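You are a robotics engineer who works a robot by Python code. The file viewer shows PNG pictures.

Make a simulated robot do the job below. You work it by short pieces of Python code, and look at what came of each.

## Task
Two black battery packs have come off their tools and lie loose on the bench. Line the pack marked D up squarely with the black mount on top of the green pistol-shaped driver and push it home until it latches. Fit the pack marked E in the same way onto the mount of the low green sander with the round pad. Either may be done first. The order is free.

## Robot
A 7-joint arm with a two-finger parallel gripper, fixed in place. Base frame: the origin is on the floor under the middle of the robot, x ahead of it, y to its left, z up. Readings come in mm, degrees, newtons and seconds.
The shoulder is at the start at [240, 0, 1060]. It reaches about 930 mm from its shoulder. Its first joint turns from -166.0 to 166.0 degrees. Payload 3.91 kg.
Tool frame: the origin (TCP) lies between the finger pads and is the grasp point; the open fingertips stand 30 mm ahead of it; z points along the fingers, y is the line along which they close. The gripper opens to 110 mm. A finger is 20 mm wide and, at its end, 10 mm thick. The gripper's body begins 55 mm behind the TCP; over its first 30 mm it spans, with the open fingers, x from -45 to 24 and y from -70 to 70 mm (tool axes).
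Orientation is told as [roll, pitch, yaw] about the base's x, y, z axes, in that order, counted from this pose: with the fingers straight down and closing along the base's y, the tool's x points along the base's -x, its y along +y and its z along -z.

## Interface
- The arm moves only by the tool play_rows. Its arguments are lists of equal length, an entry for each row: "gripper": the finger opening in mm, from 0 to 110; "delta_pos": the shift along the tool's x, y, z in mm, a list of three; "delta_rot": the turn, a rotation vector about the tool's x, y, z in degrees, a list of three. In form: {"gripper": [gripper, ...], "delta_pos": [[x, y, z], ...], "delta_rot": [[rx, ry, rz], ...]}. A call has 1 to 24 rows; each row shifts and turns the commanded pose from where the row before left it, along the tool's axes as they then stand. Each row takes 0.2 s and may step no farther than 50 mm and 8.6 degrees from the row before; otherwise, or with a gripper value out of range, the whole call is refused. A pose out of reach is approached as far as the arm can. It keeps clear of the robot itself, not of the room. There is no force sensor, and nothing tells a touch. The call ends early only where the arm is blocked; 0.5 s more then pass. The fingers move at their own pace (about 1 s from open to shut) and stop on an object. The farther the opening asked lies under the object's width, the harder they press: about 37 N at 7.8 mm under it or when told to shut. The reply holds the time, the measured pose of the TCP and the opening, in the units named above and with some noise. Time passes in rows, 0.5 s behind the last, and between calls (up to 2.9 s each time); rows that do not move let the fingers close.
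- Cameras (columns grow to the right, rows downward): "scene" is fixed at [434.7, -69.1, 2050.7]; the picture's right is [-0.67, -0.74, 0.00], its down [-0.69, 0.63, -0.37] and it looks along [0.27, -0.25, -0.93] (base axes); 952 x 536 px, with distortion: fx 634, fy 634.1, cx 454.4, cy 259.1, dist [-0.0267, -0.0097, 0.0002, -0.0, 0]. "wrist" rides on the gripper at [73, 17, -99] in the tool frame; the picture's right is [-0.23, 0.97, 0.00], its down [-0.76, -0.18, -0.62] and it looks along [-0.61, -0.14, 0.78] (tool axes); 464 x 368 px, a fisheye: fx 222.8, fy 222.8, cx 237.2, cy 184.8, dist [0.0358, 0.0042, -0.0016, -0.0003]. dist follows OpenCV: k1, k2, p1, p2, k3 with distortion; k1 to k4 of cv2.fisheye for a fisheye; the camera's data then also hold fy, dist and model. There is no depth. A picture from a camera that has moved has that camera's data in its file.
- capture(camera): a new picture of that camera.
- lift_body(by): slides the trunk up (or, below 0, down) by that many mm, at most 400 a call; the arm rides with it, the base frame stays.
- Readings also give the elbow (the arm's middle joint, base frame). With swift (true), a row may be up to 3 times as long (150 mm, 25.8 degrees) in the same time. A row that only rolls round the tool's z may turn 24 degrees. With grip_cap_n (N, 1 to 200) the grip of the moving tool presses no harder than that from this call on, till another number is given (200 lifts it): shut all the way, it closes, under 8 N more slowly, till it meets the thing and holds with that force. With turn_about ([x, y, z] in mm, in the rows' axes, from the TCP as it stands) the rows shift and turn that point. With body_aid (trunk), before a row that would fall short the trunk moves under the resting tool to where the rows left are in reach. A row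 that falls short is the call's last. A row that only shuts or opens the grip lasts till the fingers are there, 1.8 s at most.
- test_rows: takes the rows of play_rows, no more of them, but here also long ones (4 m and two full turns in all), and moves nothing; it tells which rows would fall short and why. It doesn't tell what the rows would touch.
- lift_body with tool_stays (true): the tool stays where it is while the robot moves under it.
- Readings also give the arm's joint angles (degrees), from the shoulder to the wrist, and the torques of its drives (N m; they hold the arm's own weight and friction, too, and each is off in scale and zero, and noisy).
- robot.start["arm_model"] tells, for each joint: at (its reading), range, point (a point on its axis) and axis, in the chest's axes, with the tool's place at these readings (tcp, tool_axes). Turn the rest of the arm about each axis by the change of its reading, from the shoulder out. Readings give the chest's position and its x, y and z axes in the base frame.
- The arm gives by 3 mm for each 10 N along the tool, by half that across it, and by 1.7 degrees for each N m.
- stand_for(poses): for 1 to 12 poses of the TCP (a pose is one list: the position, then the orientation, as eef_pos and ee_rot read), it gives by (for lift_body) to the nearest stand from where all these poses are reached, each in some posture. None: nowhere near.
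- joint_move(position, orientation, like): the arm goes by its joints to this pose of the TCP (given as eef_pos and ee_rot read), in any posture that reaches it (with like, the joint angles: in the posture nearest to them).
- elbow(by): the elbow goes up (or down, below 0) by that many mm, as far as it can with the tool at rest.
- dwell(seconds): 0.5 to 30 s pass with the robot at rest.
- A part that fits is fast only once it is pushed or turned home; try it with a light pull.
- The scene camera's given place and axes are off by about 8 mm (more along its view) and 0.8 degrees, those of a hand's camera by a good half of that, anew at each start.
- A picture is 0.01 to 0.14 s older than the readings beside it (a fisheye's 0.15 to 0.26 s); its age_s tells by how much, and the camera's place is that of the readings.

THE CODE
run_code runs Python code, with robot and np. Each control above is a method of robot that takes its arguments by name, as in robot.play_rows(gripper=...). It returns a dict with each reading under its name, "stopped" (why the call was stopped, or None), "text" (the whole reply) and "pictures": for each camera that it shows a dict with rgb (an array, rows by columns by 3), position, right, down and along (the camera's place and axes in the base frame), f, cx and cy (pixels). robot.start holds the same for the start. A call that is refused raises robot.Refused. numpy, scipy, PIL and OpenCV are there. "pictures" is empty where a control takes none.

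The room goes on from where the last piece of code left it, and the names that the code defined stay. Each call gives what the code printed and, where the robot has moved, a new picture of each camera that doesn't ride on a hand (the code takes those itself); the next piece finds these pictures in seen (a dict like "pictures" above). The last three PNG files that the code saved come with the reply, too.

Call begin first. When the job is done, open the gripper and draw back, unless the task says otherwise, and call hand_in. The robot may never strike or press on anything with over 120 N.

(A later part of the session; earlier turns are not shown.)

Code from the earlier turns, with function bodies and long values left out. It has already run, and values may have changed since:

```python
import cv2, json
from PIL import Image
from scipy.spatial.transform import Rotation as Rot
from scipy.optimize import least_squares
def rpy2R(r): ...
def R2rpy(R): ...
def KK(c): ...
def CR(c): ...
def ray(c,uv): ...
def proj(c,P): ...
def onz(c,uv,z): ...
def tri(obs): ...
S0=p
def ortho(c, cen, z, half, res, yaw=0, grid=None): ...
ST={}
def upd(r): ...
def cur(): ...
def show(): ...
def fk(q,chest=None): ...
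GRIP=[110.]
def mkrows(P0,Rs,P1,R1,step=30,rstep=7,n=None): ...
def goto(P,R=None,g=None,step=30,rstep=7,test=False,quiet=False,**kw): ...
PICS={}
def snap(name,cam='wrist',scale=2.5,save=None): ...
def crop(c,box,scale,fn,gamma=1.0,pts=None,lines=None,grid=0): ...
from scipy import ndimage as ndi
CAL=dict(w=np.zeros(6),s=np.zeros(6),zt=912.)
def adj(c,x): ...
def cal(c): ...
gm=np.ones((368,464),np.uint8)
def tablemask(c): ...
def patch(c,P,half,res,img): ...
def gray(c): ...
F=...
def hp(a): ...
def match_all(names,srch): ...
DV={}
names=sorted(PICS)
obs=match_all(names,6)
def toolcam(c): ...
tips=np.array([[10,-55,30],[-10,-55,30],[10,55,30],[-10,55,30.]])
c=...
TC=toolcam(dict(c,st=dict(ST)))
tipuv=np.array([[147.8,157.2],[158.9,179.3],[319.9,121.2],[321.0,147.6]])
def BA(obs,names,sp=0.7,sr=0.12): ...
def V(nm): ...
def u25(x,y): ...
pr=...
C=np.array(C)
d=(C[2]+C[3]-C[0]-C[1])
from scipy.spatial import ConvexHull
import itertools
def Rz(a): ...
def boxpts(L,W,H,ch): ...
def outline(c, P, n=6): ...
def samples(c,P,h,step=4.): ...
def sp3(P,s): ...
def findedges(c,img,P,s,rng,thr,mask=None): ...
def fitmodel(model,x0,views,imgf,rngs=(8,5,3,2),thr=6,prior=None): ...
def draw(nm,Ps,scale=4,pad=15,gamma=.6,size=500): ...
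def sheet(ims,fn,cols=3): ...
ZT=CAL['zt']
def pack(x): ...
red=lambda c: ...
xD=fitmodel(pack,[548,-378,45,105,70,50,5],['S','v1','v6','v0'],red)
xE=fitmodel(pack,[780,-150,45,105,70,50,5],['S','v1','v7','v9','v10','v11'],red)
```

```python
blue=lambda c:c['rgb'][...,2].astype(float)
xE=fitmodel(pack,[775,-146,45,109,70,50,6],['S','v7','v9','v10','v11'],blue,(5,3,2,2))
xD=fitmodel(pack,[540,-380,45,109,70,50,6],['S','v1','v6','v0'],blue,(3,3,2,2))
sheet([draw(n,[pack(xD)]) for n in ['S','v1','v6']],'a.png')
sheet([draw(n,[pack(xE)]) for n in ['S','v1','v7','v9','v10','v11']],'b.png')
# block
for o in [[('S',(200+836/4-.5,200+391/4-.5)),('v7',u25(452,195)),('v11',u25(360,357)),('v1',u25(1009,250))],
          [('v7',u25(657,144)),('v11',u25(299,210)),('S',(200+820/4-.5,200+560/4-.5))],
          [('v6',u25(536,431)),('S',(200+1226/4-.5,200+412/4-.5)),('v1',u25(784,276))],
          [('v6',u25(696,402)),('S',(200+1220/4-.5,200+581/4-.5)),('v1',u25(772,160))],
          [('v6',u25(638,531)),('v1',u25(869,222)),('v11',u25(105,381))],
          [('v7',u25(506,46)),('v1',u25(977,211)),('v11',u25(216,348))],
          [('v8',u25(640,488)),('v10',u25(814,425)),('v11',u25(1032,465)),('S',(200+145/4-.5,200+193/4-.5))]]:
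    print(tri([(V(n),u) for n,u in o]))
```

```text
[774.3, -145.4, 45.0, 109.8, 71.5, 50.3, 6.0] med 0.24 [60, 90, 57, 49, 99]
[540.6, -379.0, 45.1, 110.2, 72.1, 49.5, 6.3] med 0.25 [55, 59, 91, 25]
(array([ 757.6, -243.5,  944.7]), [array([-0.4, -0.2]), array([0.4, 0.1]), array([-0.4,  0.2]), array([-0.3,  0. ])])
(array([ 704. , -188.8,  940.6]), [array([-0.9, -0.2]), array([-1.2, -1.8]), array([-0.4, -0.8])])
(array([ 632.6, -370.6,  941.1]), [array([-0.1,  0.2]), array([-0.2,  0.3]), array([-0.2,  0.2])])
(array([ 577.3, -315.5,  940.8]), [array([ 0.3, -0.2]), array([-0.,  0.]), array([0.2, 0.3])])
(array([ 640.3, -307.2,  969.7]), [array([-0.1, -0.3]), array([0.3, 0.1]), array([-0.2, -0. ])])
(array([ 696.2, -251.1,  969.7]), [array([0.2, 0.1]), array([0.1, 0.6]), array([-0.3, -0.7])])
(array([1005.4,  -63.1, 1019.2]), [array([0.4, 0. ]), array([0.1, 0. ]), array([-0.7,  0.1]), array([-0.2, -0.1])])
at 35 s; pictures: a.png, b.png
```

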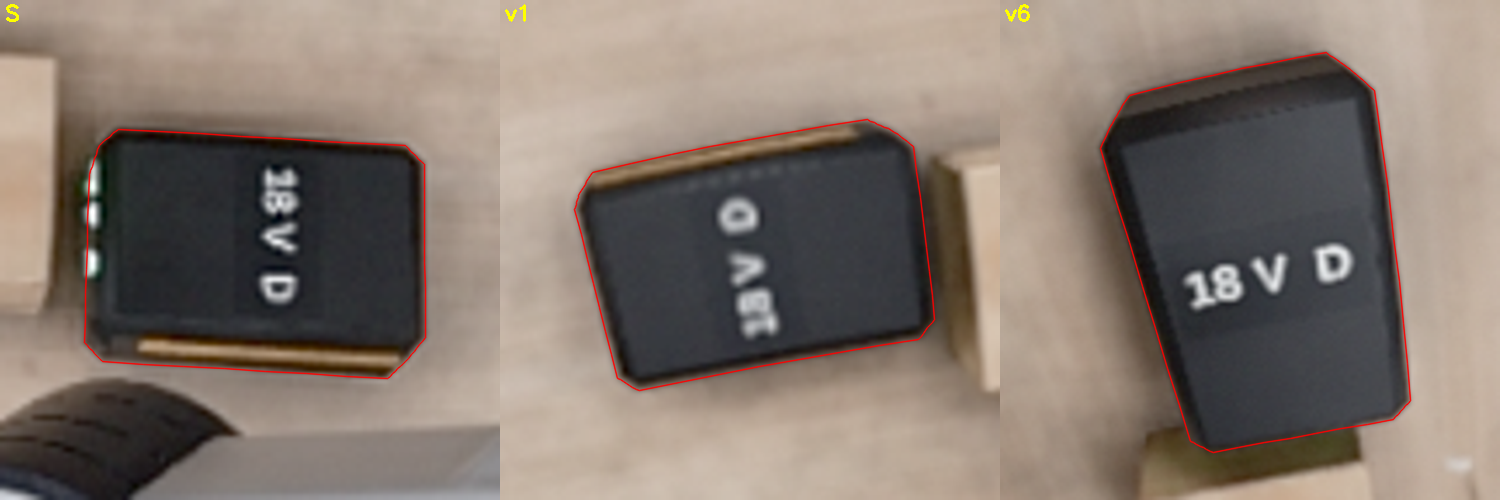

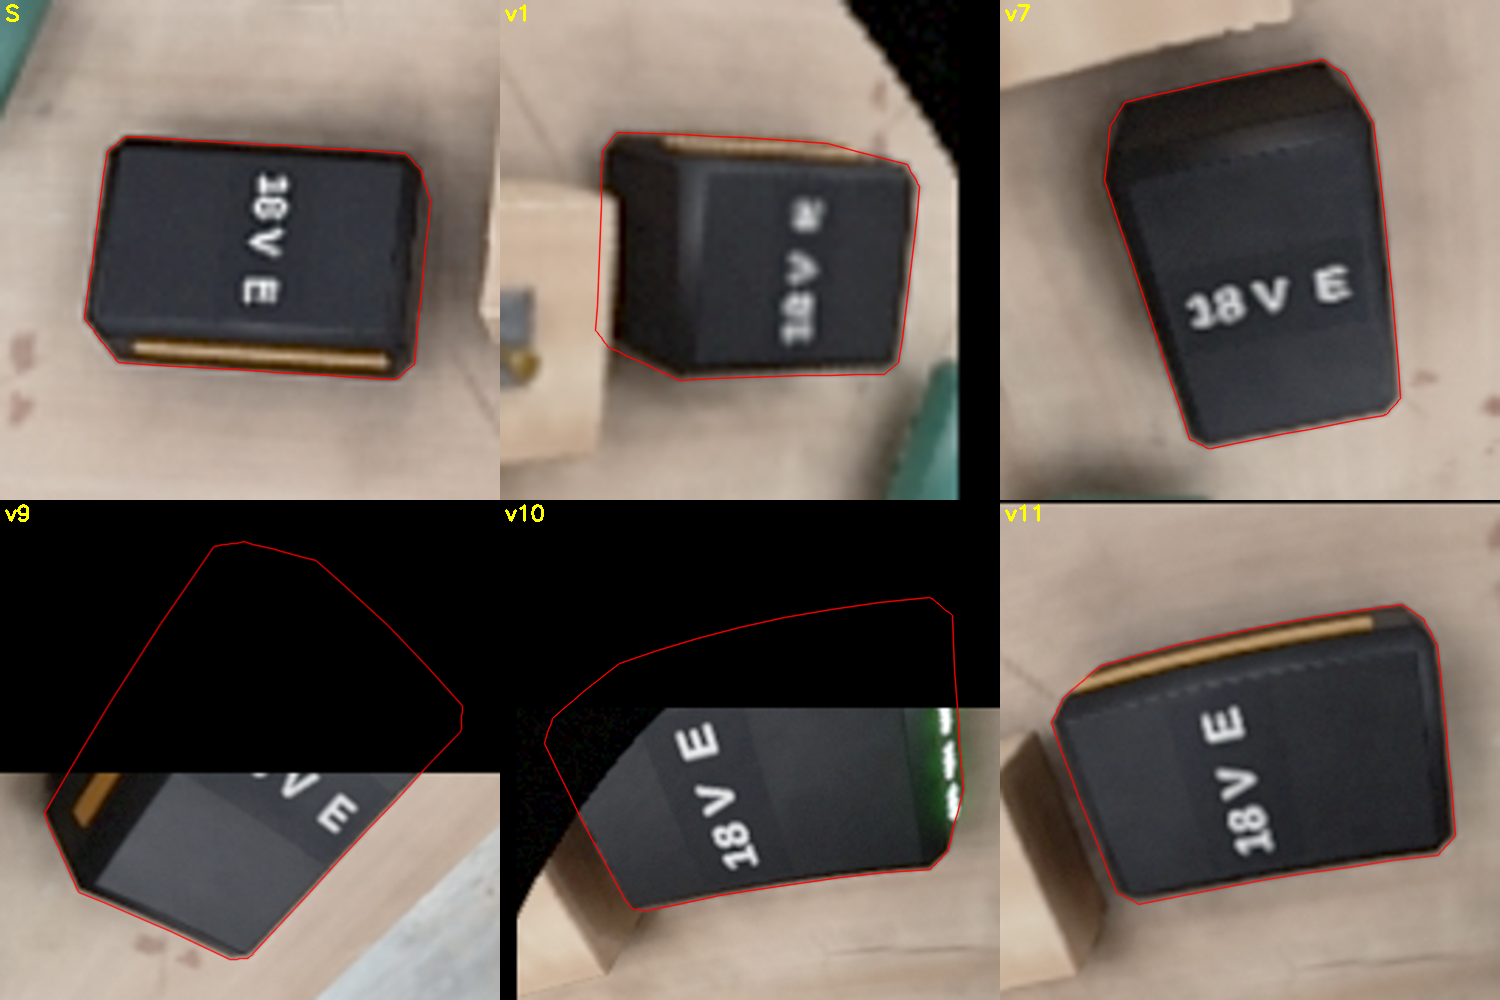

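```python
crop(PICS['v8'],(170,40,300,210),6,'a.png',0.6,grid=10)
crop(PICS['v9'],(100,25,250,175),7,'b.png',0.6,grid=10)
crop(PICS['v10'],(180,35,355,185),6,'c.png',0.6,grid=10);
```

```text
at 35 s; pictures: a.png, b.png, c.png
```

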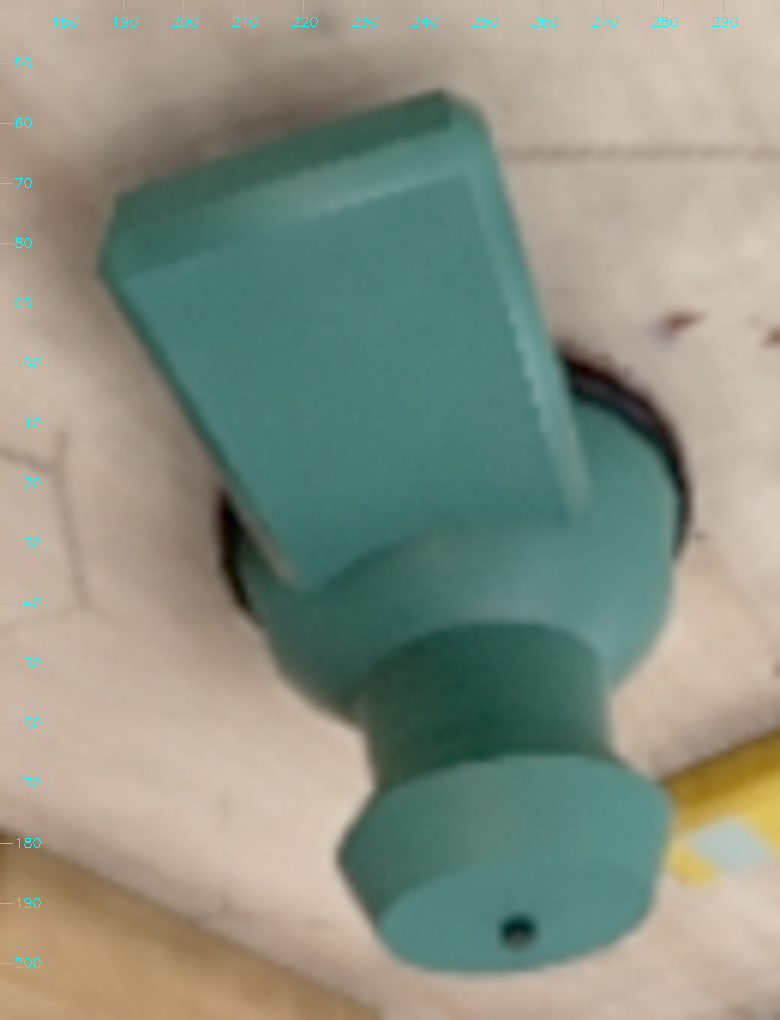

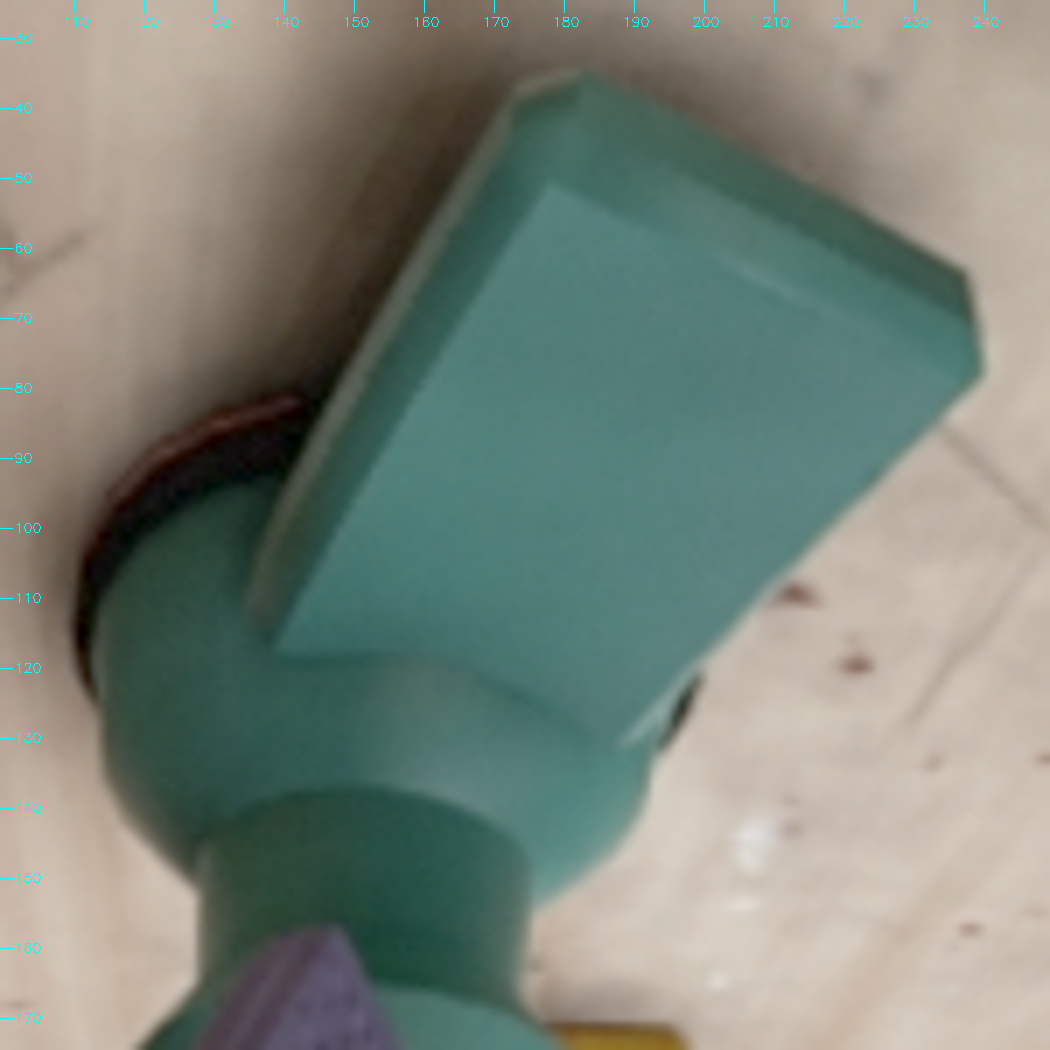

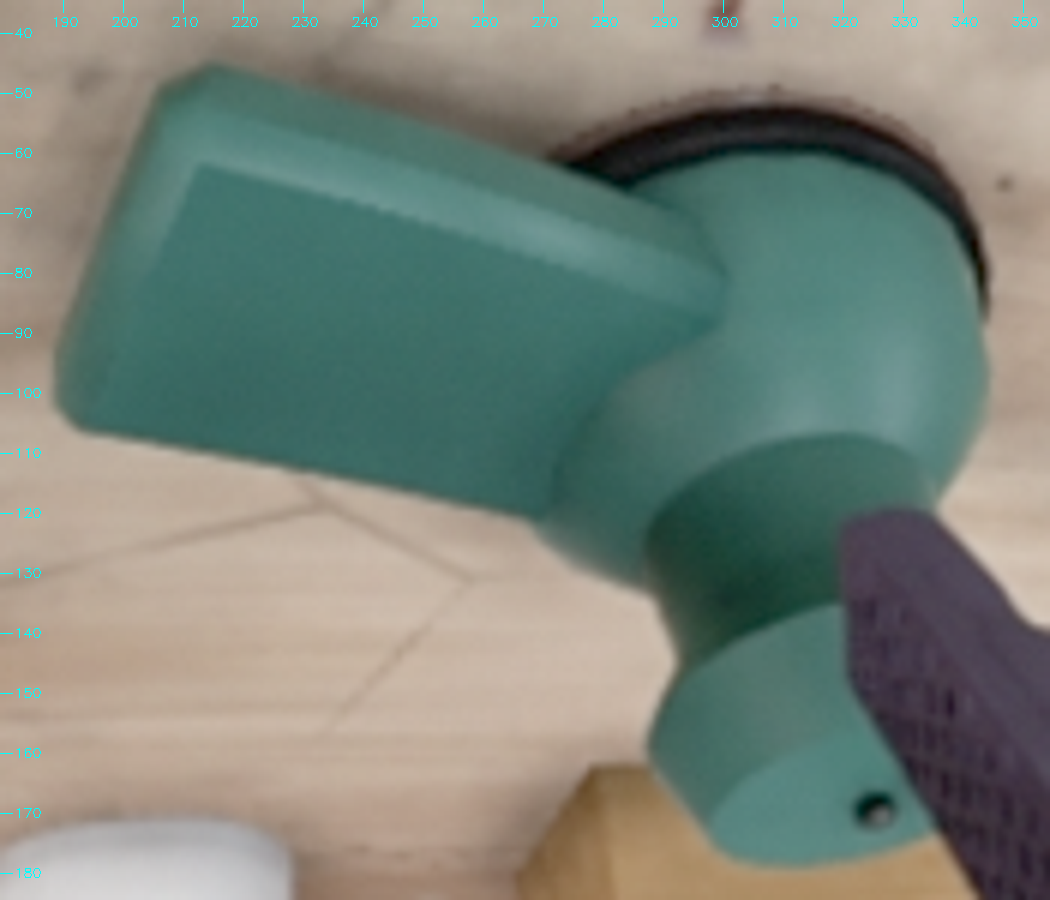

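```python
def uz(x,y,x0,y0,s): return (x0+x/s-.5,y0+y/s-.5)
a8=lambda x,y:('v8',uz(x,y,170,40,6));a9=lambda x,y:('v9',uz(x,y,100,25,7));a10=lambda x,y:('v10',uz(x,y,180,35,6));aS=lambda x,y:('S',uz(x,y,200,200,4))
Q=[]
for o in [[a8(122,281),a9(549,185),a10(103,430),aS(474,281)],[a8(467,170),a9(958,393),a10(199,165),aS(420,391)],[a8(303,588),a9(276,652),aS(295,222)],[a8(566,524),a9(622,742),a10(718,318)]]:
    P,e=tri([(V(n),u) for n,u in o]);Q.append(P);print(P,e)
Q=np.array(Q)
d=Q[2]+Q[3]-Q[0]-Q[1];print(np.degrees(np.arctan2(d[1],d[0])),np.linalg.norm(Q[0]-Q[1]),np.linalg.norm(Q[2]-Q[3]),np.linalg.norm(d)/2)
zs=Q[:,2].mean()
ims=[]
for n in ['S','v7','v8','v9','v10','v11']:
    o=ortho(V(n),(950,-90),zs,125,.5,yaw=24)
    cv2.line(o,(250,0),(250,500),(255,0,0),1)
    for k in range(0,500,40): cv2.line(o,(245,k+10),(255,k+10),(255,255,0),1)
    ims.append((255*(o/255.)**.6).astype(np.uint8))
sheet(ims,'a.png')
```

```text
[ 909.6 -152.8  941.4] [array([1.2, 0.3]), array([-1.5,  0.4]), array([-1.4, -0.4]), array([0. , 0.1])]
[ 878.5 -101.1  944.7] [array([-0.4,  1.8]), array([-0.9, -0.2]), array([0.4, 0.9]), array([0.8, 1.6])]
[ 987.7 -107.9  944.4] [array([0.4, 0.3]), array([ 0.3, -0.6]), array([ 0.1, -0.3])]
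[958.4 -55.1 943.3] [array([ 0.8, -0.8]), array([-0.8,  0.6]), array([-0.6,  0.3])]
29.92242194099185 60.42119257511671 60.38526127305778 91.11679684018164
at 35 s; pictures: a.png
```

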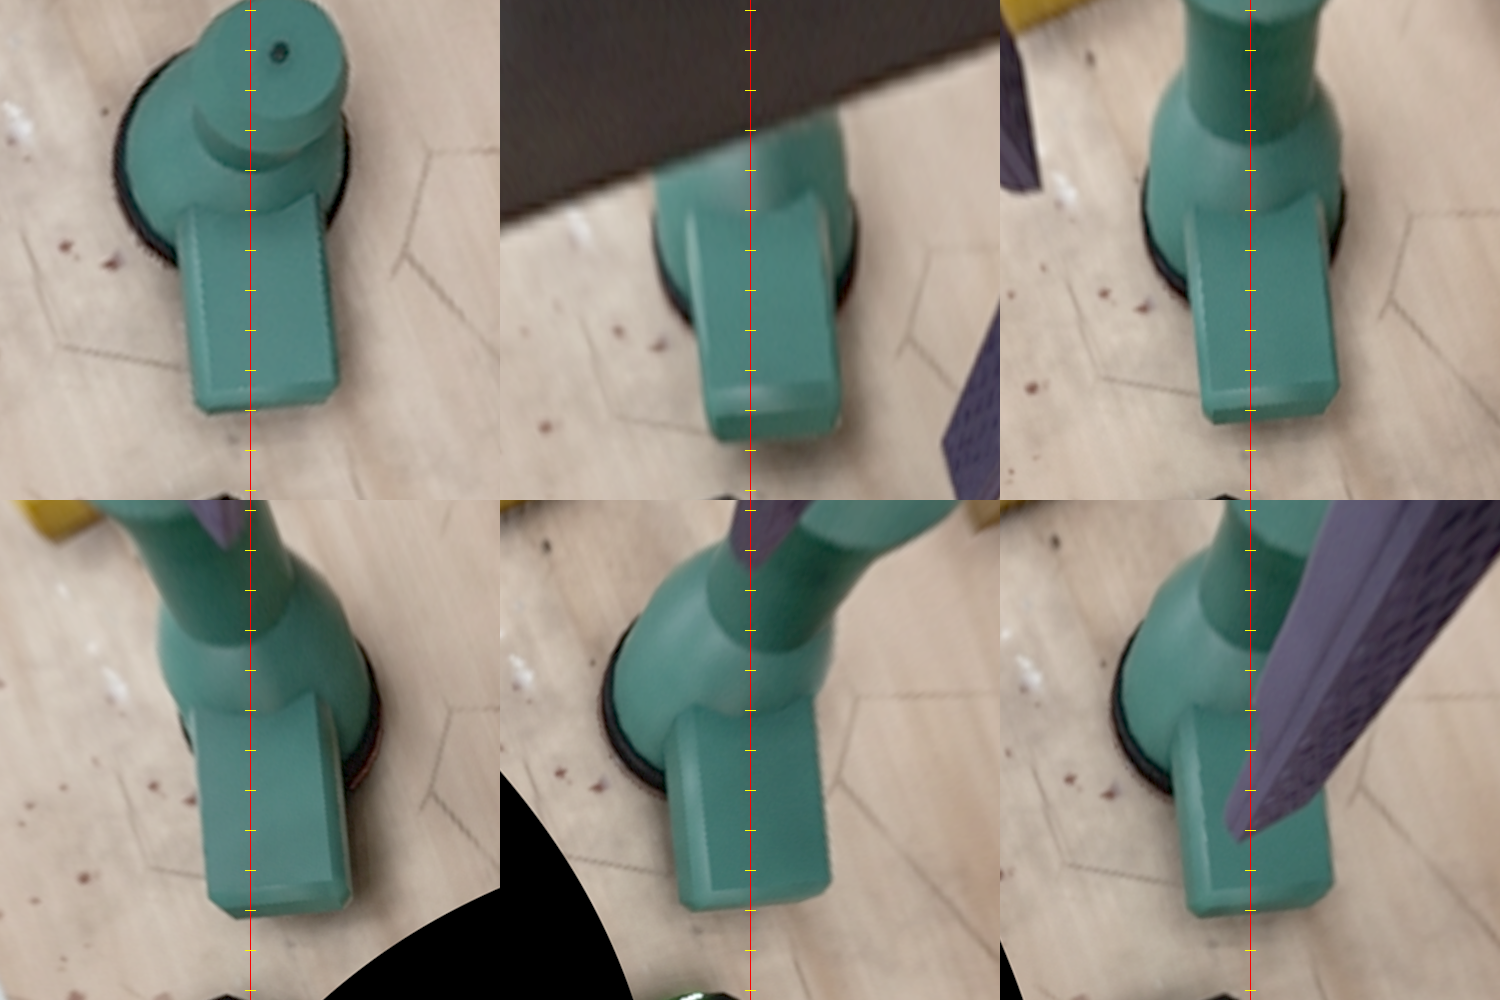

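```python
def plate(x): return boxpts(x[3],x[4],x[5],0.3)@Rz(x[2]).T+[x[0],x[1],x[6]-x[5]/2]
green=lambda c:c['rgb'][...,1].astype(float)
xP=fitmodel(plate,[699.9,-665.9,-38.8,107,70.5,5,1094.3],['S','v2','v3','v4','v5'],green,(3,2,2))
sheet([draw(n,[plate(xP)]) for n in ['S','v2','v3','v4','v5']],'a.png')
def foot(x): return boxpts(x[3],x[4],x[5],4)@Rz(x[2]).T+[x[0],x[1],ZT+x[5]/2]
rg=lambda c:c['rgb'][...,0].astype(float)-c['rgb'][...,1]*0.7
print(onz(V('S'),[(589.5,190)],912))
xF=fitmodel(foot,[690,-657,-38.8,105,70,16],['S','v1','v2','v4','v5','v6'],rg,(5,3,2,2),thr=3)
sheet([draw(n,[foot(xF)]) for n in ['S','v1','v2','v4','v5','v6']],'b.png')
print(Rz(xP[2]).T@np.r_[xF[:2]-xP[:2],0])
```

```text
[699.1, -665.5, -39.0, 109.7, 71.3, 5.9, 1095.9] med 0.25 [62, 57, 112, 103, 88]
[[ 698.8 -666.9  912. ]]
[699.1, -665.6, -39.0, 109.0, 71.1, 19.8] med 0.06 [39, 22, 41, 35, 51, 37]
[ 0.1 -0.1  0. ]
at 35 s; pictures: a.png, b.png
```

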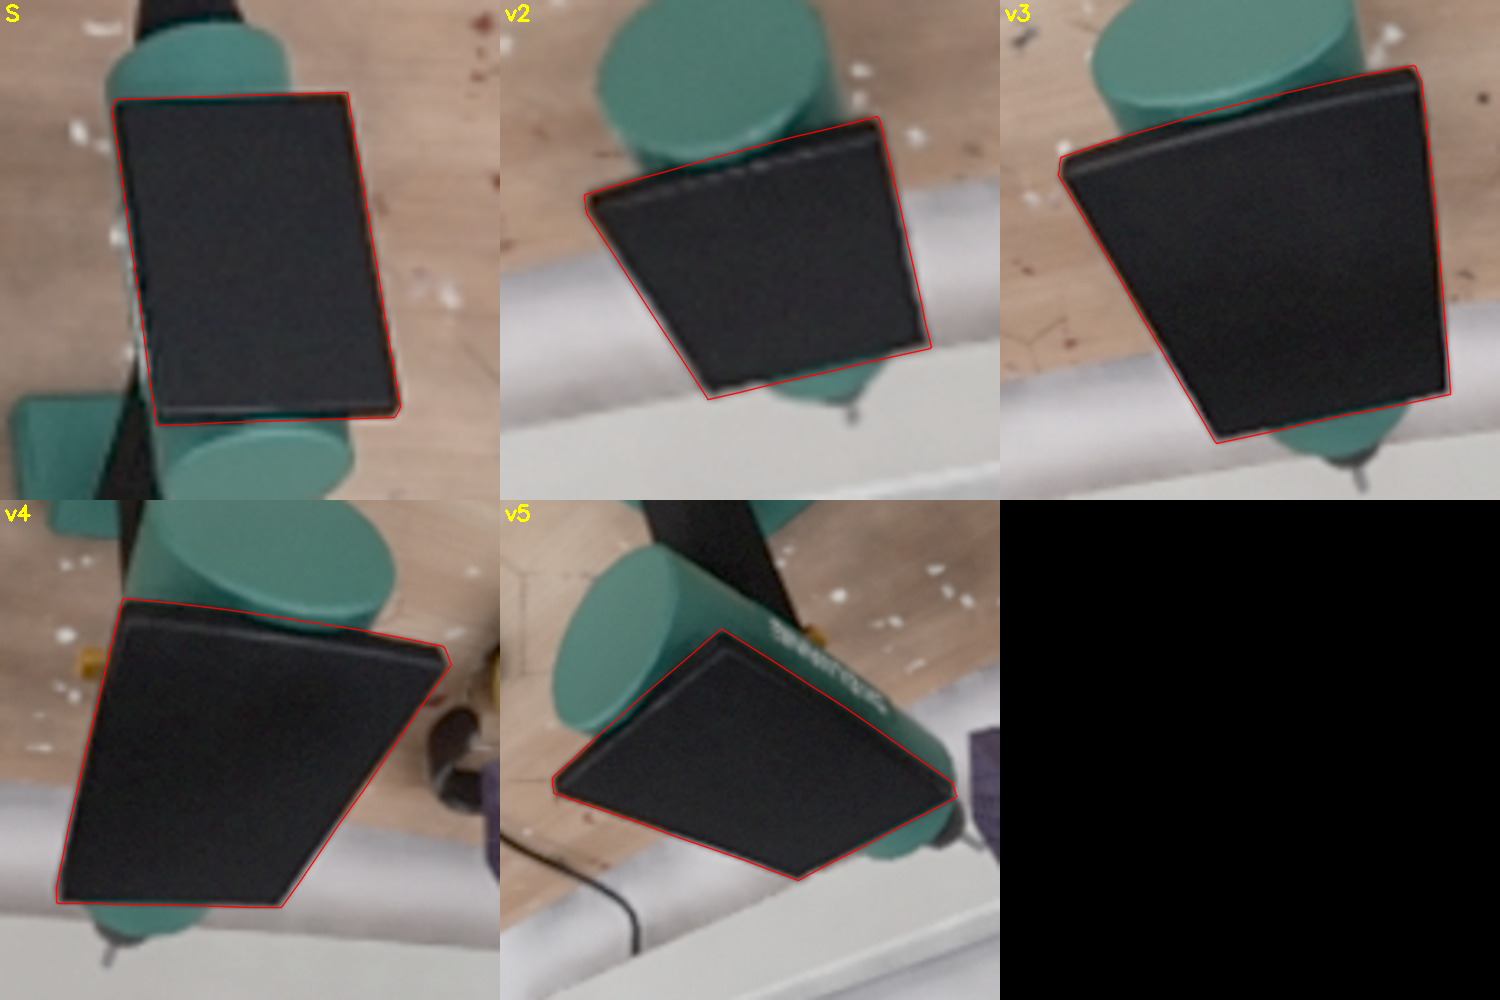

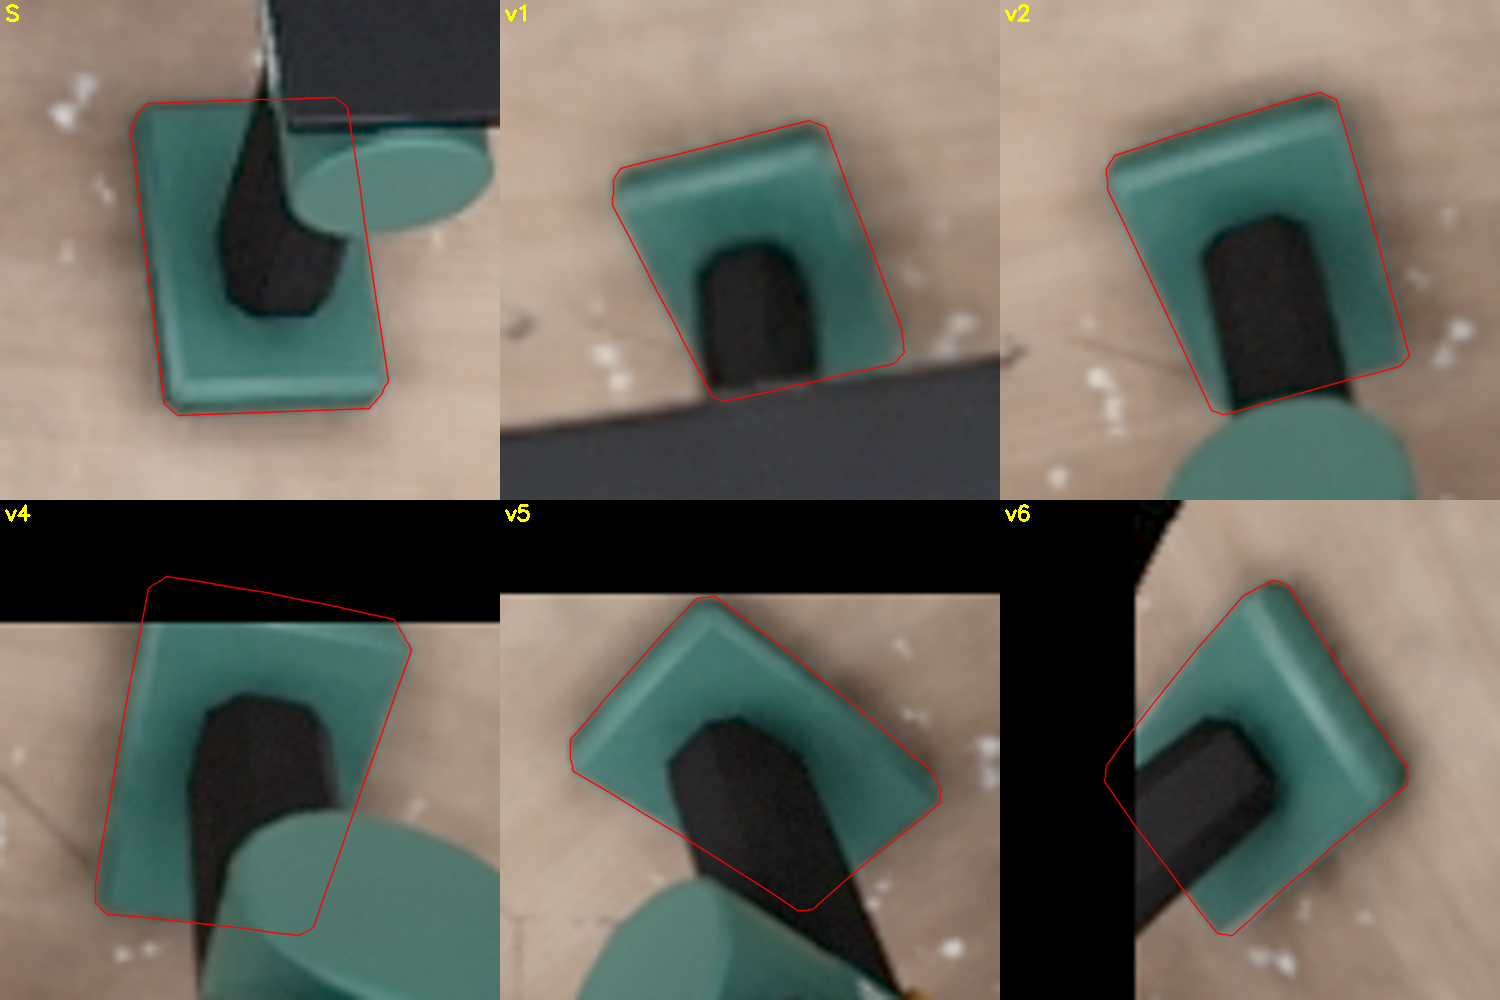

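```python
def settle(P,R,tol=0.5,n=3,**kw):
    R=rpy2R(R) if np.ndim(R)==1 else R
    for i in range(n):
        upd(robot.dwell(seconds=0.5));p,r=cur()
        if np.linalg.norm(p-P)<tol and np.degrees(Rot.from_matrix(r.T@R).magnitude())<0.25: break
        goto(P,R,quiet=True,**kw)
    p,r=cur();print('settled',p,ST['ee_rot'],'err',p-np.array(P),'tq',ST['joint torques'],'gap',ST['finger_gap'])
goto([540.6,-379,1080],[0,0,45])
goto([540.6,-379,1000],[0,0,45],step=20)
settle([540.6,-379,1000],[0,0,45])
snap('d1');
sheet([draw('d1',[pack(xD)],size=700)],'a.png',1)
```

```text
at [ 541.2 -378.8 1081.9] [0.3, 0.1, 45.2] err [0.6 0.2 1.9] 0.37 q [-2.6, 108.7, 86.1, 103.6, 70.6, 89.3, 33.3] elb [579.8, -22.7, 1281.5] gap 109.8
at [ 540.2 -379.7  997.7] [-0.2, 0.1, 44.5] err [-0.4 -0.7 -2.3] 0.55 q [-2.0, 103.0, 93.8, 106.9, 78.6, 82.5, 31.7] elb [592.4, -22.9, 1239.9] gap 109.8
settled [ 542.3 -381.4  998.7] [-0.2, -0.3, 45.0] err [ 1.7 -2.4 -1.3] tq [0.2, 14.52, -9.61, -0.3, -0.08, -0.27, 0.18] gap 109.8
at 43 s; pictures: scene, a.png
```

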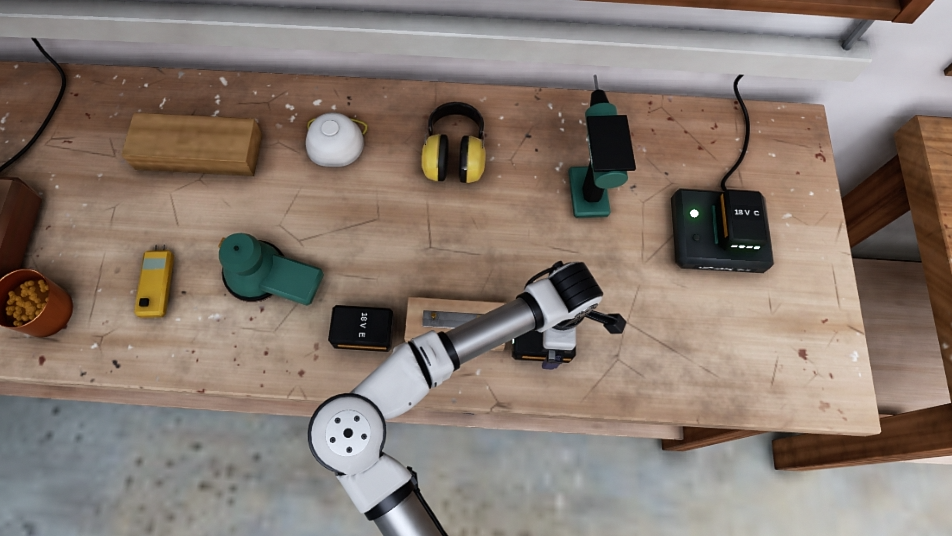

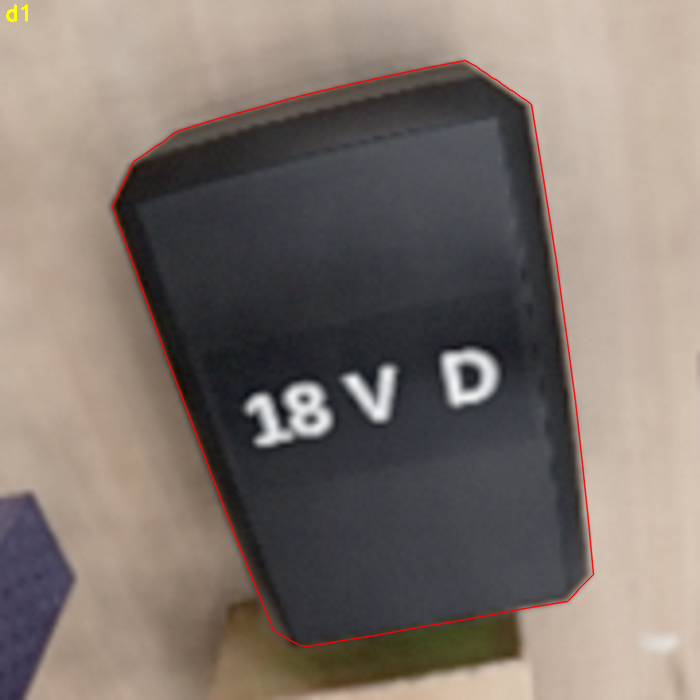

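```python
def rows(dp,dr=None,g=None,**kw):
    if g is not None: GRIP[0]=g
    dp=[list(map(float,d)) for d in dp]; dr=[[0,0,0]]*len(dp) if dr is None else [list(map(float,d)) for d in dr]
    r=upd(robot.play_rows(gripper=[GRIP[0]]*len(dp),delta_pos=dp,delta_rot=dr,**kw))
    if r['stopped']: print('STOPPED',r['stopped'])
    return r
def line(tag=''): print(tag,ST['t'],ST['eef_pos'],ST['ee_rot'],ST['joint angles'],fk(ST['joint angles'])[0],ST['joint torques'],ST['finger_gap'])
for i in range(3): upd(robot.dwell(seconds=0.5));line('dwell')
for i in range(3): rows([[0,0,0]]);line('zero')
for d in ([0,0,-2],[0,0,-2],[0,0,2],[0,0,2],[2,0,0],[-2,0,0],[0,2,0],[0,-2,0]):
    rows([d]);line(str(d));upd(robot.dwell(seconds=0.5));line('   dwell')
```

```text
dwell 43.2 [542.3, -381.3, 998.6] [-0.2, -0.2, 45.1] [-1.5, 103.3, 93.9, 106.4, 78.5, 82.8, 31.2] [ 542.5 -380.9  997.2] [-0.28, 14.93, -9.64, -0.08, -0.07, -0.27, 0.11] 109.8
dwell 43.7 [542.3, -381.3, 998.6] [-0.2, -0.2, 45.1] [-1.5, 103.3, 93.9, 106.5, 78.5, 82.8, 31.2] [ 541.9 -380.7  997.1] [-0.07, 15.15, -9.39, -0.43, -0.11, -0.28, 0.12] 109.8
dwell 44.2 [542.3, -381.3, 998.6] [-0.2, -0.2, 45.1] [-1.5, 103.3, 93.9, 106.5, 78.5, 82.8, 31.2] [ 541.9 -380.7  997.1] [0.05, 14.98, -9.47, -0.22, -0.09, -0.27, 0.16] 109.8
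zero 44.5 [542.3, -381.3, 998.6] [-0.2, -0.2, 45.1] [-1.5, 103.3, 93.9, 106.5, 78.5, 82.8, 31.2] [ 541.9 -380.7  997.1] [0.17, 14.76, -9.67, -0.35, -0.1, -0.27, 0.14] 109.8
zero 44.8 [542.3, -381.3, 998.6] [-0.2, -0.2, 45.1] [-1.5, 103.3, 93.9, 106.5, 78.5, 82.8, 31.2] [ 541.9 -380.7  997.1] [-0.06, 14.91, -9.5, -0.28, -0.11, -0.28, 0.16] 109.8
zero 45.1 [542.3, -381.3, 998.6] [-0.2, -0.2, 45.1] [-1.5, 103.3, 93.9, 106.5, 78.5, 82.8, 31.2] [ 541.9 -380.7  997.1] [0.0, 14.81, -9.55, -0.43, -0.07, -0.29, 0.14] 109.8
[0, 0, -2] 45.6 [540.9, -381.4, 1000.3] [-0.2, -0.3, 45.1] [-1.5, 103.5, 93.7, 106.4, 78.4, 83.0, 31.2] [ 542.6 -380.9  999.6] [-0.18, 15.52, -9.89, -0.66, -0.15, -0.25, 0.2] 109.8
   dwell 46.1 [541.0, -381.5, 1000.3] [-0.2, -0.3, 45.1] [-1.5, 103.5, 93.7, 106.4, 78.3, 83.0, 31.2] [ 542.2 -380.8  999.6] [0.35, 14.62, -9.63, -0.16, -0.08, -0.29, 0.16] 109.8
[0, 0, -2] 46.6 [543.0, -381.3, 1002.6] [-0.2, -0.3, 45.1] [-1.6, 103.6, 93.5, 106.4, 78.2, 83.1, 31.3] [ 542.6 -380.6 1001.4] [-0.2, 15.19, -9.91, -0.55, -0.13, -0.24, 0.15] 109.8
   dwell 47.1 [543.1, -381.4, 1002.5] [-0.2, -0.3, 45.1] [-1.6, 103.6, 93.5, 106.4, 78.2, 83.1, 31.3] [ 542.6 -380.6 1001.4] [-0.14, 14.86, -9.79, -0.25, -0.1, -0.3, 0.11] 109.8
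[0, 0, 2] 47.7 [541.4, -381.7, 1002.0] [-0.2, -0.4, 45.1] [-1.5, 103.5, 93.6, 106.4, 78.3, 83.0, 31.3] [ 542.1 -381.2 1000.2] [0.13, 14.6, -9.41, -0.32, -0.03, -0.36, 0.18] 109.8
   dwell 48.2 [541.4, -381.6, 1001.9] [-0.2, -0.4, 45.1] [-1.5, 103.5, 93.6, 106.4, 78.3, 83.0, 31.3] [ 542.1 -381.2 1000.2] [-0.15, 14.87, -9.81, -0.3, -0.12, -0.29, 0.18] 109.8
[0, 0, 2] 48.8 [541.7, -380.3, 998.7] [-0.2, -0.4, 45.1] [-1.5, 103.4, 93.9, 106.4, 78.5, 82.8, 31.2] [ 542.8 -380.8  997.7] [0.19, 14.59, -9.45, -0.14, -0.01, -0.33, 0.13] 109.8
   dwell 49.3 [541.6, -380.3, 998.7] [-0.2, -0.4, 45.1] [-1.5, 103.3, 93.9, 106.4, 78.5, 82.8, 31.2] [ 542.5 -380.9  997.2] [0.03, 15.14, -9.55, -0.38, -0.08, -0.25, 0.17] 109.8
[2, 0, 0] 49.8 [539.3, -381.5, 998.5] [-0.2, -0.4, 45.1] [-1.3, 103.4, 93.9, 106.4, 78.5, 82.8, 31.1] [ 541.4 -381.9  997.7] [0.35, 15.33, -9.65, -0.4, -0.13, -0.23, 0.1] 109.8
   dwell 50.3 [539.3, -381.6, 998.5] [-0.2, -0.4, 45.1] [-1.3, 103.4, 93.9, 106.4, 78.5, 82.8, 31.1] [ 541.4 -381.9  997.7] [0.1, 14.81, -9.51, -0.45, -0.11, -0.27, 0.15] 109.8
[-2, 0, 0] 50.8 [541.1, -381.6, 999.3] [-0.2, -0.4, 45.1] [-1.5, 103.4, 93.9, 106.4, 78.5, 82.8, 31.2] [ 542.8 -380.8  997.7] [-0.31, 14.78, -9.68, -0.03, -0.08, -0.3, 0.21] 109.8
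   dwell 51.3 [541.1, -381.5, 999.3] [-0.2, -0.4, 45.1] [-1.5, 103.3, 93.9, 106.4, 78.5, 82.8, 31.2] [ 542.5 -380.9  997.2] [0.28, 14.98, -9.55, -0.32, -0.07, -0.28, 0.17] 109.8
[0, 2, 0] 51.7 [540.5, -380.3, 997.9] [-0.2, -0.3, 45.0] [-1.7, 103.4, 93.8, 106.9, 78.5, 82.8, 31.0] [ 540.8 -379.3  997.7] [-0.28, 15.4, -9.61, -0.22, -0.09, -0.34, 0.14] 109.8
   dwell 52.2 [540.7, -380.4, 997.9] [-0.3, -0.4, 45.2] [-1.7, 103.4, 93.8, 106.8, 78.5, 82.8, 31.0] [ 541.4 -379.5  997.9] [0.37, 14.86, -9.64, -0.3, -0.11, -0.29, 0.15] 109.8
[0, -2, 0] 52.8 [544.0, -381.2, 998.6] [-0.1, -0.4, 45.1] [-1.5, 103.4, 93.9, 106.5, 78.5, 82.8, 31.2] [ 542.1 -380.7  997.6] [0.25, 14.6, -9.34, -0.5, -0.12, -0.25, 0.17] 109.8
   dwell 53.3 [543.9, -381.2, 998.5] [-0.3, -0.3, 45.1] [-1.5, 103.4, 93.9, 106.5, 78.5, 82.8, 31.2] [ 542.1 -380.7  997.6] [-0.08, 14.98, -9.58, -0.32, -0.08, -0.26, 0.15] 109.8
at 53 s; pictures: scene
```

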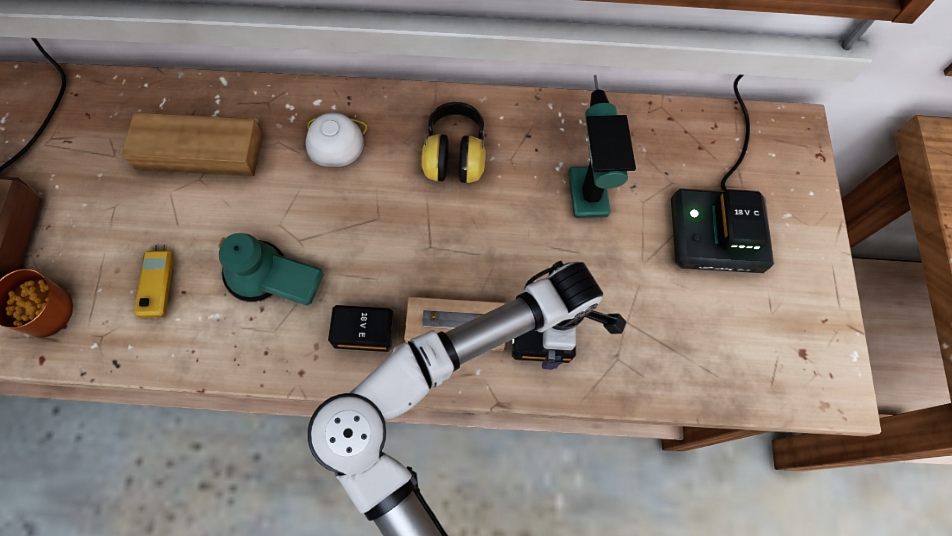

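```python
TR=np.mean([CR(toolcam(PICS[n])) for n in PICS],0);U,_,Vt=np.linalg.svd(TR);TR=U@Vt
TP=np.mean([toolcam(PICS[n])['position'] for n in PICS],0);print(TP)
def campose(c):
    R=CR(c)@TR.T;U,_,Vt=np.linalg.svd(R);R=U@Vt
    return c['position']-R@TP,R
for n in PICS:
    c=PICS[n]
    if 'joint angles' not in c['st']: continue
    p,R=campose(c);f=fk(c['st']['joint angles'],c['st']['chest position'])
    print(n,'cam-fk',p-f[0],'eef-fk',np.array(c['st']['eef_pos'])-f[0],'rot',np.round(Rot.from_matrix(R@f[1].T).as_rotvec(degrees=True),2).tolist(),c['st']['chest position'])
for d in ([0,0,-2],[0,0,2],[0,0,-2],[0,0,2],[0,0,-2],[0,0,2]):
    rows([d]);c=robot.capture(camera='wrist')['pictures']['wrist'];p,R=campose(c)
    print(p,R2rpy(R),ST['eef_pos'],fk(ST['joint angles'])[0],ST['chest position'])
```

```text
[ 73.2  16.5 -98.6]
v1 cam-fk [-0.4 -0.4  0.4] eef-fk [ 0.2 -0.6  0.2] rot [-0.12, 0.03, -0.12] [139.4, 1.0, 1160.2]
v2 cam-fk [-2.6 -1.3 -0.4] eef-fk [-1.7 -1.7 -0.3] rot [0.05, -0.04, -0.14] [141.3, 1.2, 1159.5]
v3 cam-fk [-1.9 -1.9  0.8] eef-fk [-2.3 -0.9  0.8] rot [-0.12, -0.22, -0.08] [141.3, 1.3, 1159.5]
v4 cam-fk [ 0.6 -0.1 -0. ] eef-fk [-0.4  0.3 -0.9] rot [0.16, -0.05, 0.06] [140.1, -0.4, 1161.5]
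v5 cam-fk [-0.1 -0.4  1. ] eef-fk [0.1 0.6 0.1] rot [0.05, 0.04, 0.15] [140.2, -0.4, 1161.9]
v6 cam-fk [ 0.3  0.6 -0.8] eef-fk [0.3 0.9 1.2] rot [0.04, 0.03, 0.03] [139.7, -1.1, 1159.3]
v7 cam-fk [-0.   1.  -0.2] eef-fk [-0.3  0.7  0.4] rot [0.01, -0.13, 0.05] [139.7, -1.2, 1159.3]
v8 cam-fk [0.2 0.5 0.5] eef-fk [0.7 1.3 0.3] rot [0.08, -0.01, -0.01] [139.7, -1.1, 1159.3]
v9 cam-fk [-0.7 -1.9  1.5] eef-fk [ 0.2 -1.3  0.8] rot [-0.04, 0.04, -0.14] [140.0, 0.8, 1161.5]
v10 cam-fk [-0.1 -0.8  1.3] eef-fk [ 0.5 -1.3  1.9] rot [-0.01, 0.1, -0.01] [140.0, 0.7, 1161.5]
v11 cam-fk [0.5 0.2 3. ] eef-fk [-0.6 -0.1  2. ] rot [-0.05, -0.1, 0.1] [140.0, 0.7, 1161.5]
d1 cam-fk [-1.6 -1.   1.3] eef-fk [-0.2 -0.5  1.5] rot [-0.0, -0.12, -0.03] [140.9, 0.7, 1160.9]
[ 540.3 -380.5 1000.9] [-0.1 -0.4 45.1] [541.4, -380.8, 1000.9] [ 542.9 -380.2  999.6] [140.9, 0.7, 1160.9]
[ 540.7 -381.1  997.6] [-0.2 -0.3 45.1] [542.5, -381.1, 998.2] [ 543.5 -379.6  997.6] [140.9, 0.7, 1160.9]
[ 540.9 -381.1 1001.7] [-0.1 -0.5 45.1] [541.7, -380.9, 1000.4] [ 542.9 -379.5  999.4] [140.9, 0.7, 1160.9]
[ 541.8 -381.5  998.4] [-0.2 -0.4 45. ] [543.4, -382.4, 998.3] [ 543.9 -380.2  997.4] [140.9, 0.7, 1160.9]
[ 541.8 -381.9 1000.7] [-0.2 -0.5 44.9] [542.8, -382.4, 1001.6] [ 543.5 -380.4  999.7] [140.9, 0.7, 1160.9]
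[ 541.7 -381.2  998.7] [-0.2 -0.3 45. ] [542.3, -380.0, 999.3] [ 543.5 -379.6  997.6] [140.9, 0.7, 1160.9]
at 56 s; pictures: scene
```

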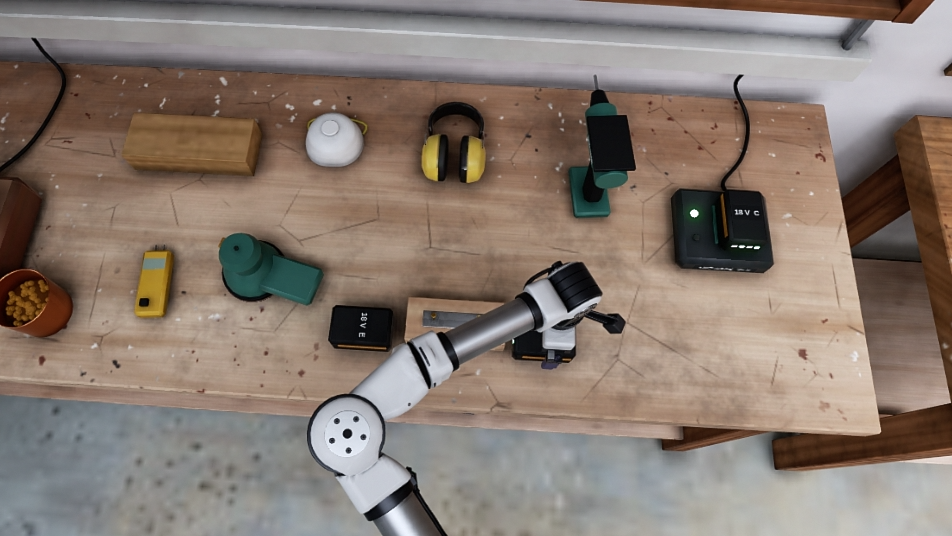

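```python
CH=np.array([140.,0,1160.3])
B=[]
for n in PICS:
    c=PICS[n]
    if 'joint angles' not in c['st']: continue
    p,R=campose(c);f=fk(c['st']['joint angles'],CH)
    B.append((p+np.array(c['st']['eef_pos']))/2-f[0]);print(n,B[-1],DV.get(n,np.zeros(6))[:3])
BI=np.mean(B,0);print(BI,np.std(B,0))
def cur():
    ch=np.array(ST['chest position']);ch=CH if np.abs(ch-CH).max()<3.5 else ch
    f=fk(ST['joint angles'],ch)
    Rm=rpy2R(ST['ee_rot']);Rf=Rot.from_matrix(f[1]);Rm=Rot.concatenate([Rf,Rot.from_matrix(Rm)]).mean().as_matrix()
    return 0.6*(f[0]+BI)+0.4*np.array(ST['eef_pos']),Rm
print(cur()[0])
goto([540.6,-379,936],[0,0,45],step=15)
upd(robot.dwell(seconds=0.5));print(cur()[0])
snap('d2',save='a.png');
```

```text
v1 [-0.7  0.5  0.2] [0.4 0.5 0.9]
v2 [-0.9 -0.3 -1.2] [-0.1  0.3 -0.2]
v3 [-0.8 -0.1 -0. ] [-0.6 -0.4  0.2]
v4 [ 0.2 -0.3  0.7] [-0.1 -0.2 -0.5]
v5 [ 0.2 -0.3  2.1] [ 0.5 -0.6 -0.2]
v6 [ 0.  -0.4 -0.8] [ 0.3  0.3 -1.6]
v7 [-0.5 -0.4 -0.9] [-0.1  0.8 -0.9]
v8 [ 0.1 -0.2 -0.6] [ 0.4 -0.1  0. ]
v9 [-0.3 -0.8  2.3] [-0.3  0.  -0.1]
v10 [ 0.2 -0.3  2.8] [ 0.3 -0.2 -0.1]
v11 [-0.1  0.8  3.7] [-0.3 -0.5  1.3]
d1 [ 0.  -0.1  2. ] [0. 0. 0.]
[-0.2 -0.2  0.9] [0.4 0.4 1.6]
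[ 542.3 -380.3  998.4]
at [ 540.7 -380.   935.6] [-0.2, 0.1, 45.1] err [ 0.1 -1.  -0.4] 0.21 q [-1.0, 98.8, 99.7, 107.2, 84.4, 78.1, 30.0] elb [596.8, -32.0, 1212.2] gap 109.8
[ 540.7 -380.7  935.6]
at 58 s; pictures: scene, a.png
```

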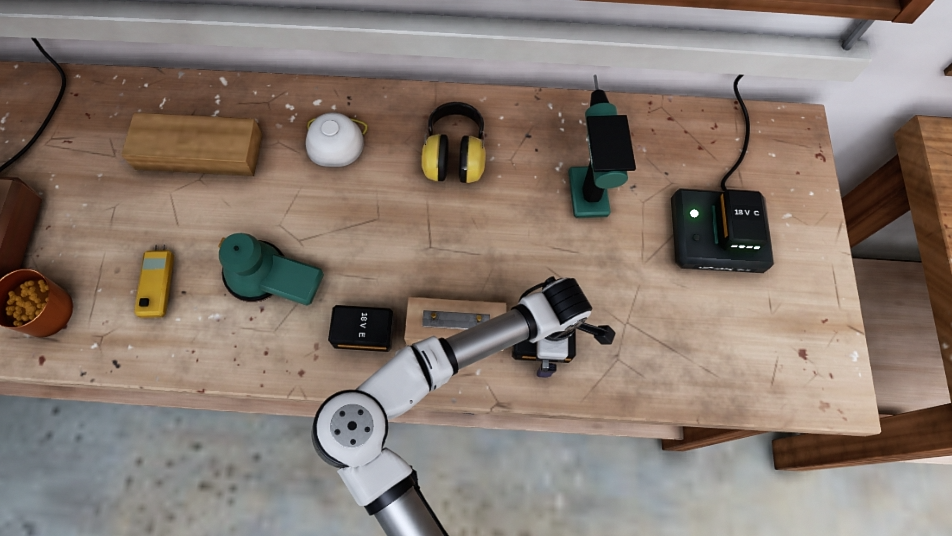

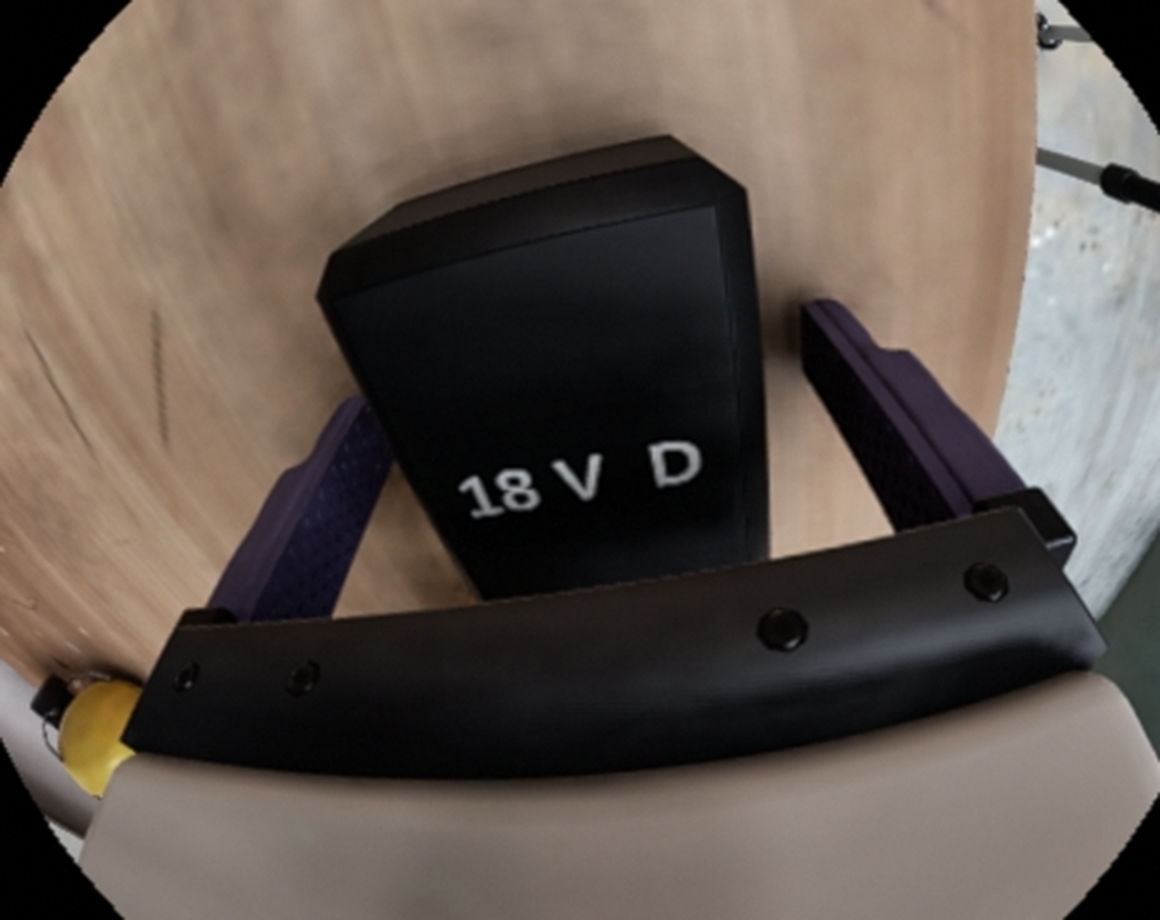

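```python
rows([[0,0,0]],g=0);upd(robot.dwell(seconds=0.5));line('closed')
snap('d3');pg=cur()[0];print(pg)
goto(pg+[0,0,100],[0,0,45],step=15);upd(robot.dwell(seconds=0.5));line('lifted')
snap('d4')
sheet([cv2.resize(PICS[n]['rgb'],(812,644),interpolation=cv2.INTER_CUBIC) for n in('d3','d4')],'a.png',2)
```

```text
closed 60.0 [540.9, -380.9, 936.1] [-0.1, 0.0, 45.0] [-0.9, 98.8, 99.7, 107.1, 84.3, 78.1, 30.1] [ 541.3 -379.2  935. ] [-0.71, 14.43, -10.04, 0.72, -0.12, -0.52, 0.19] 71.9
[ 540.5 -380.4  935.6]
at [ 540.2 -381.1 1035.7] [-0.1, 0.1, 45.0] err [-0.2 -0.7  0.1] 0.12 q [-2.1, 105.9, 90.3, 105.7, 74.8, 85.4, 32.0] elb [588.8, -23.1, 1259.4] gap 71.9
lifted 62.3 [540.4, -380.7, 1036.3] [-0.1, 0.1, 45.0] [-2.1, 105.8, 90.3, 105.7, 74.9, 85.4, 32.0] [ 541.4 -380.6 1034.5] [0.27, 15.28, -11.09, -0.99, -0.07, -0.3, 0.16] 71.9
at 62 s; pictures: scene, a.png
```

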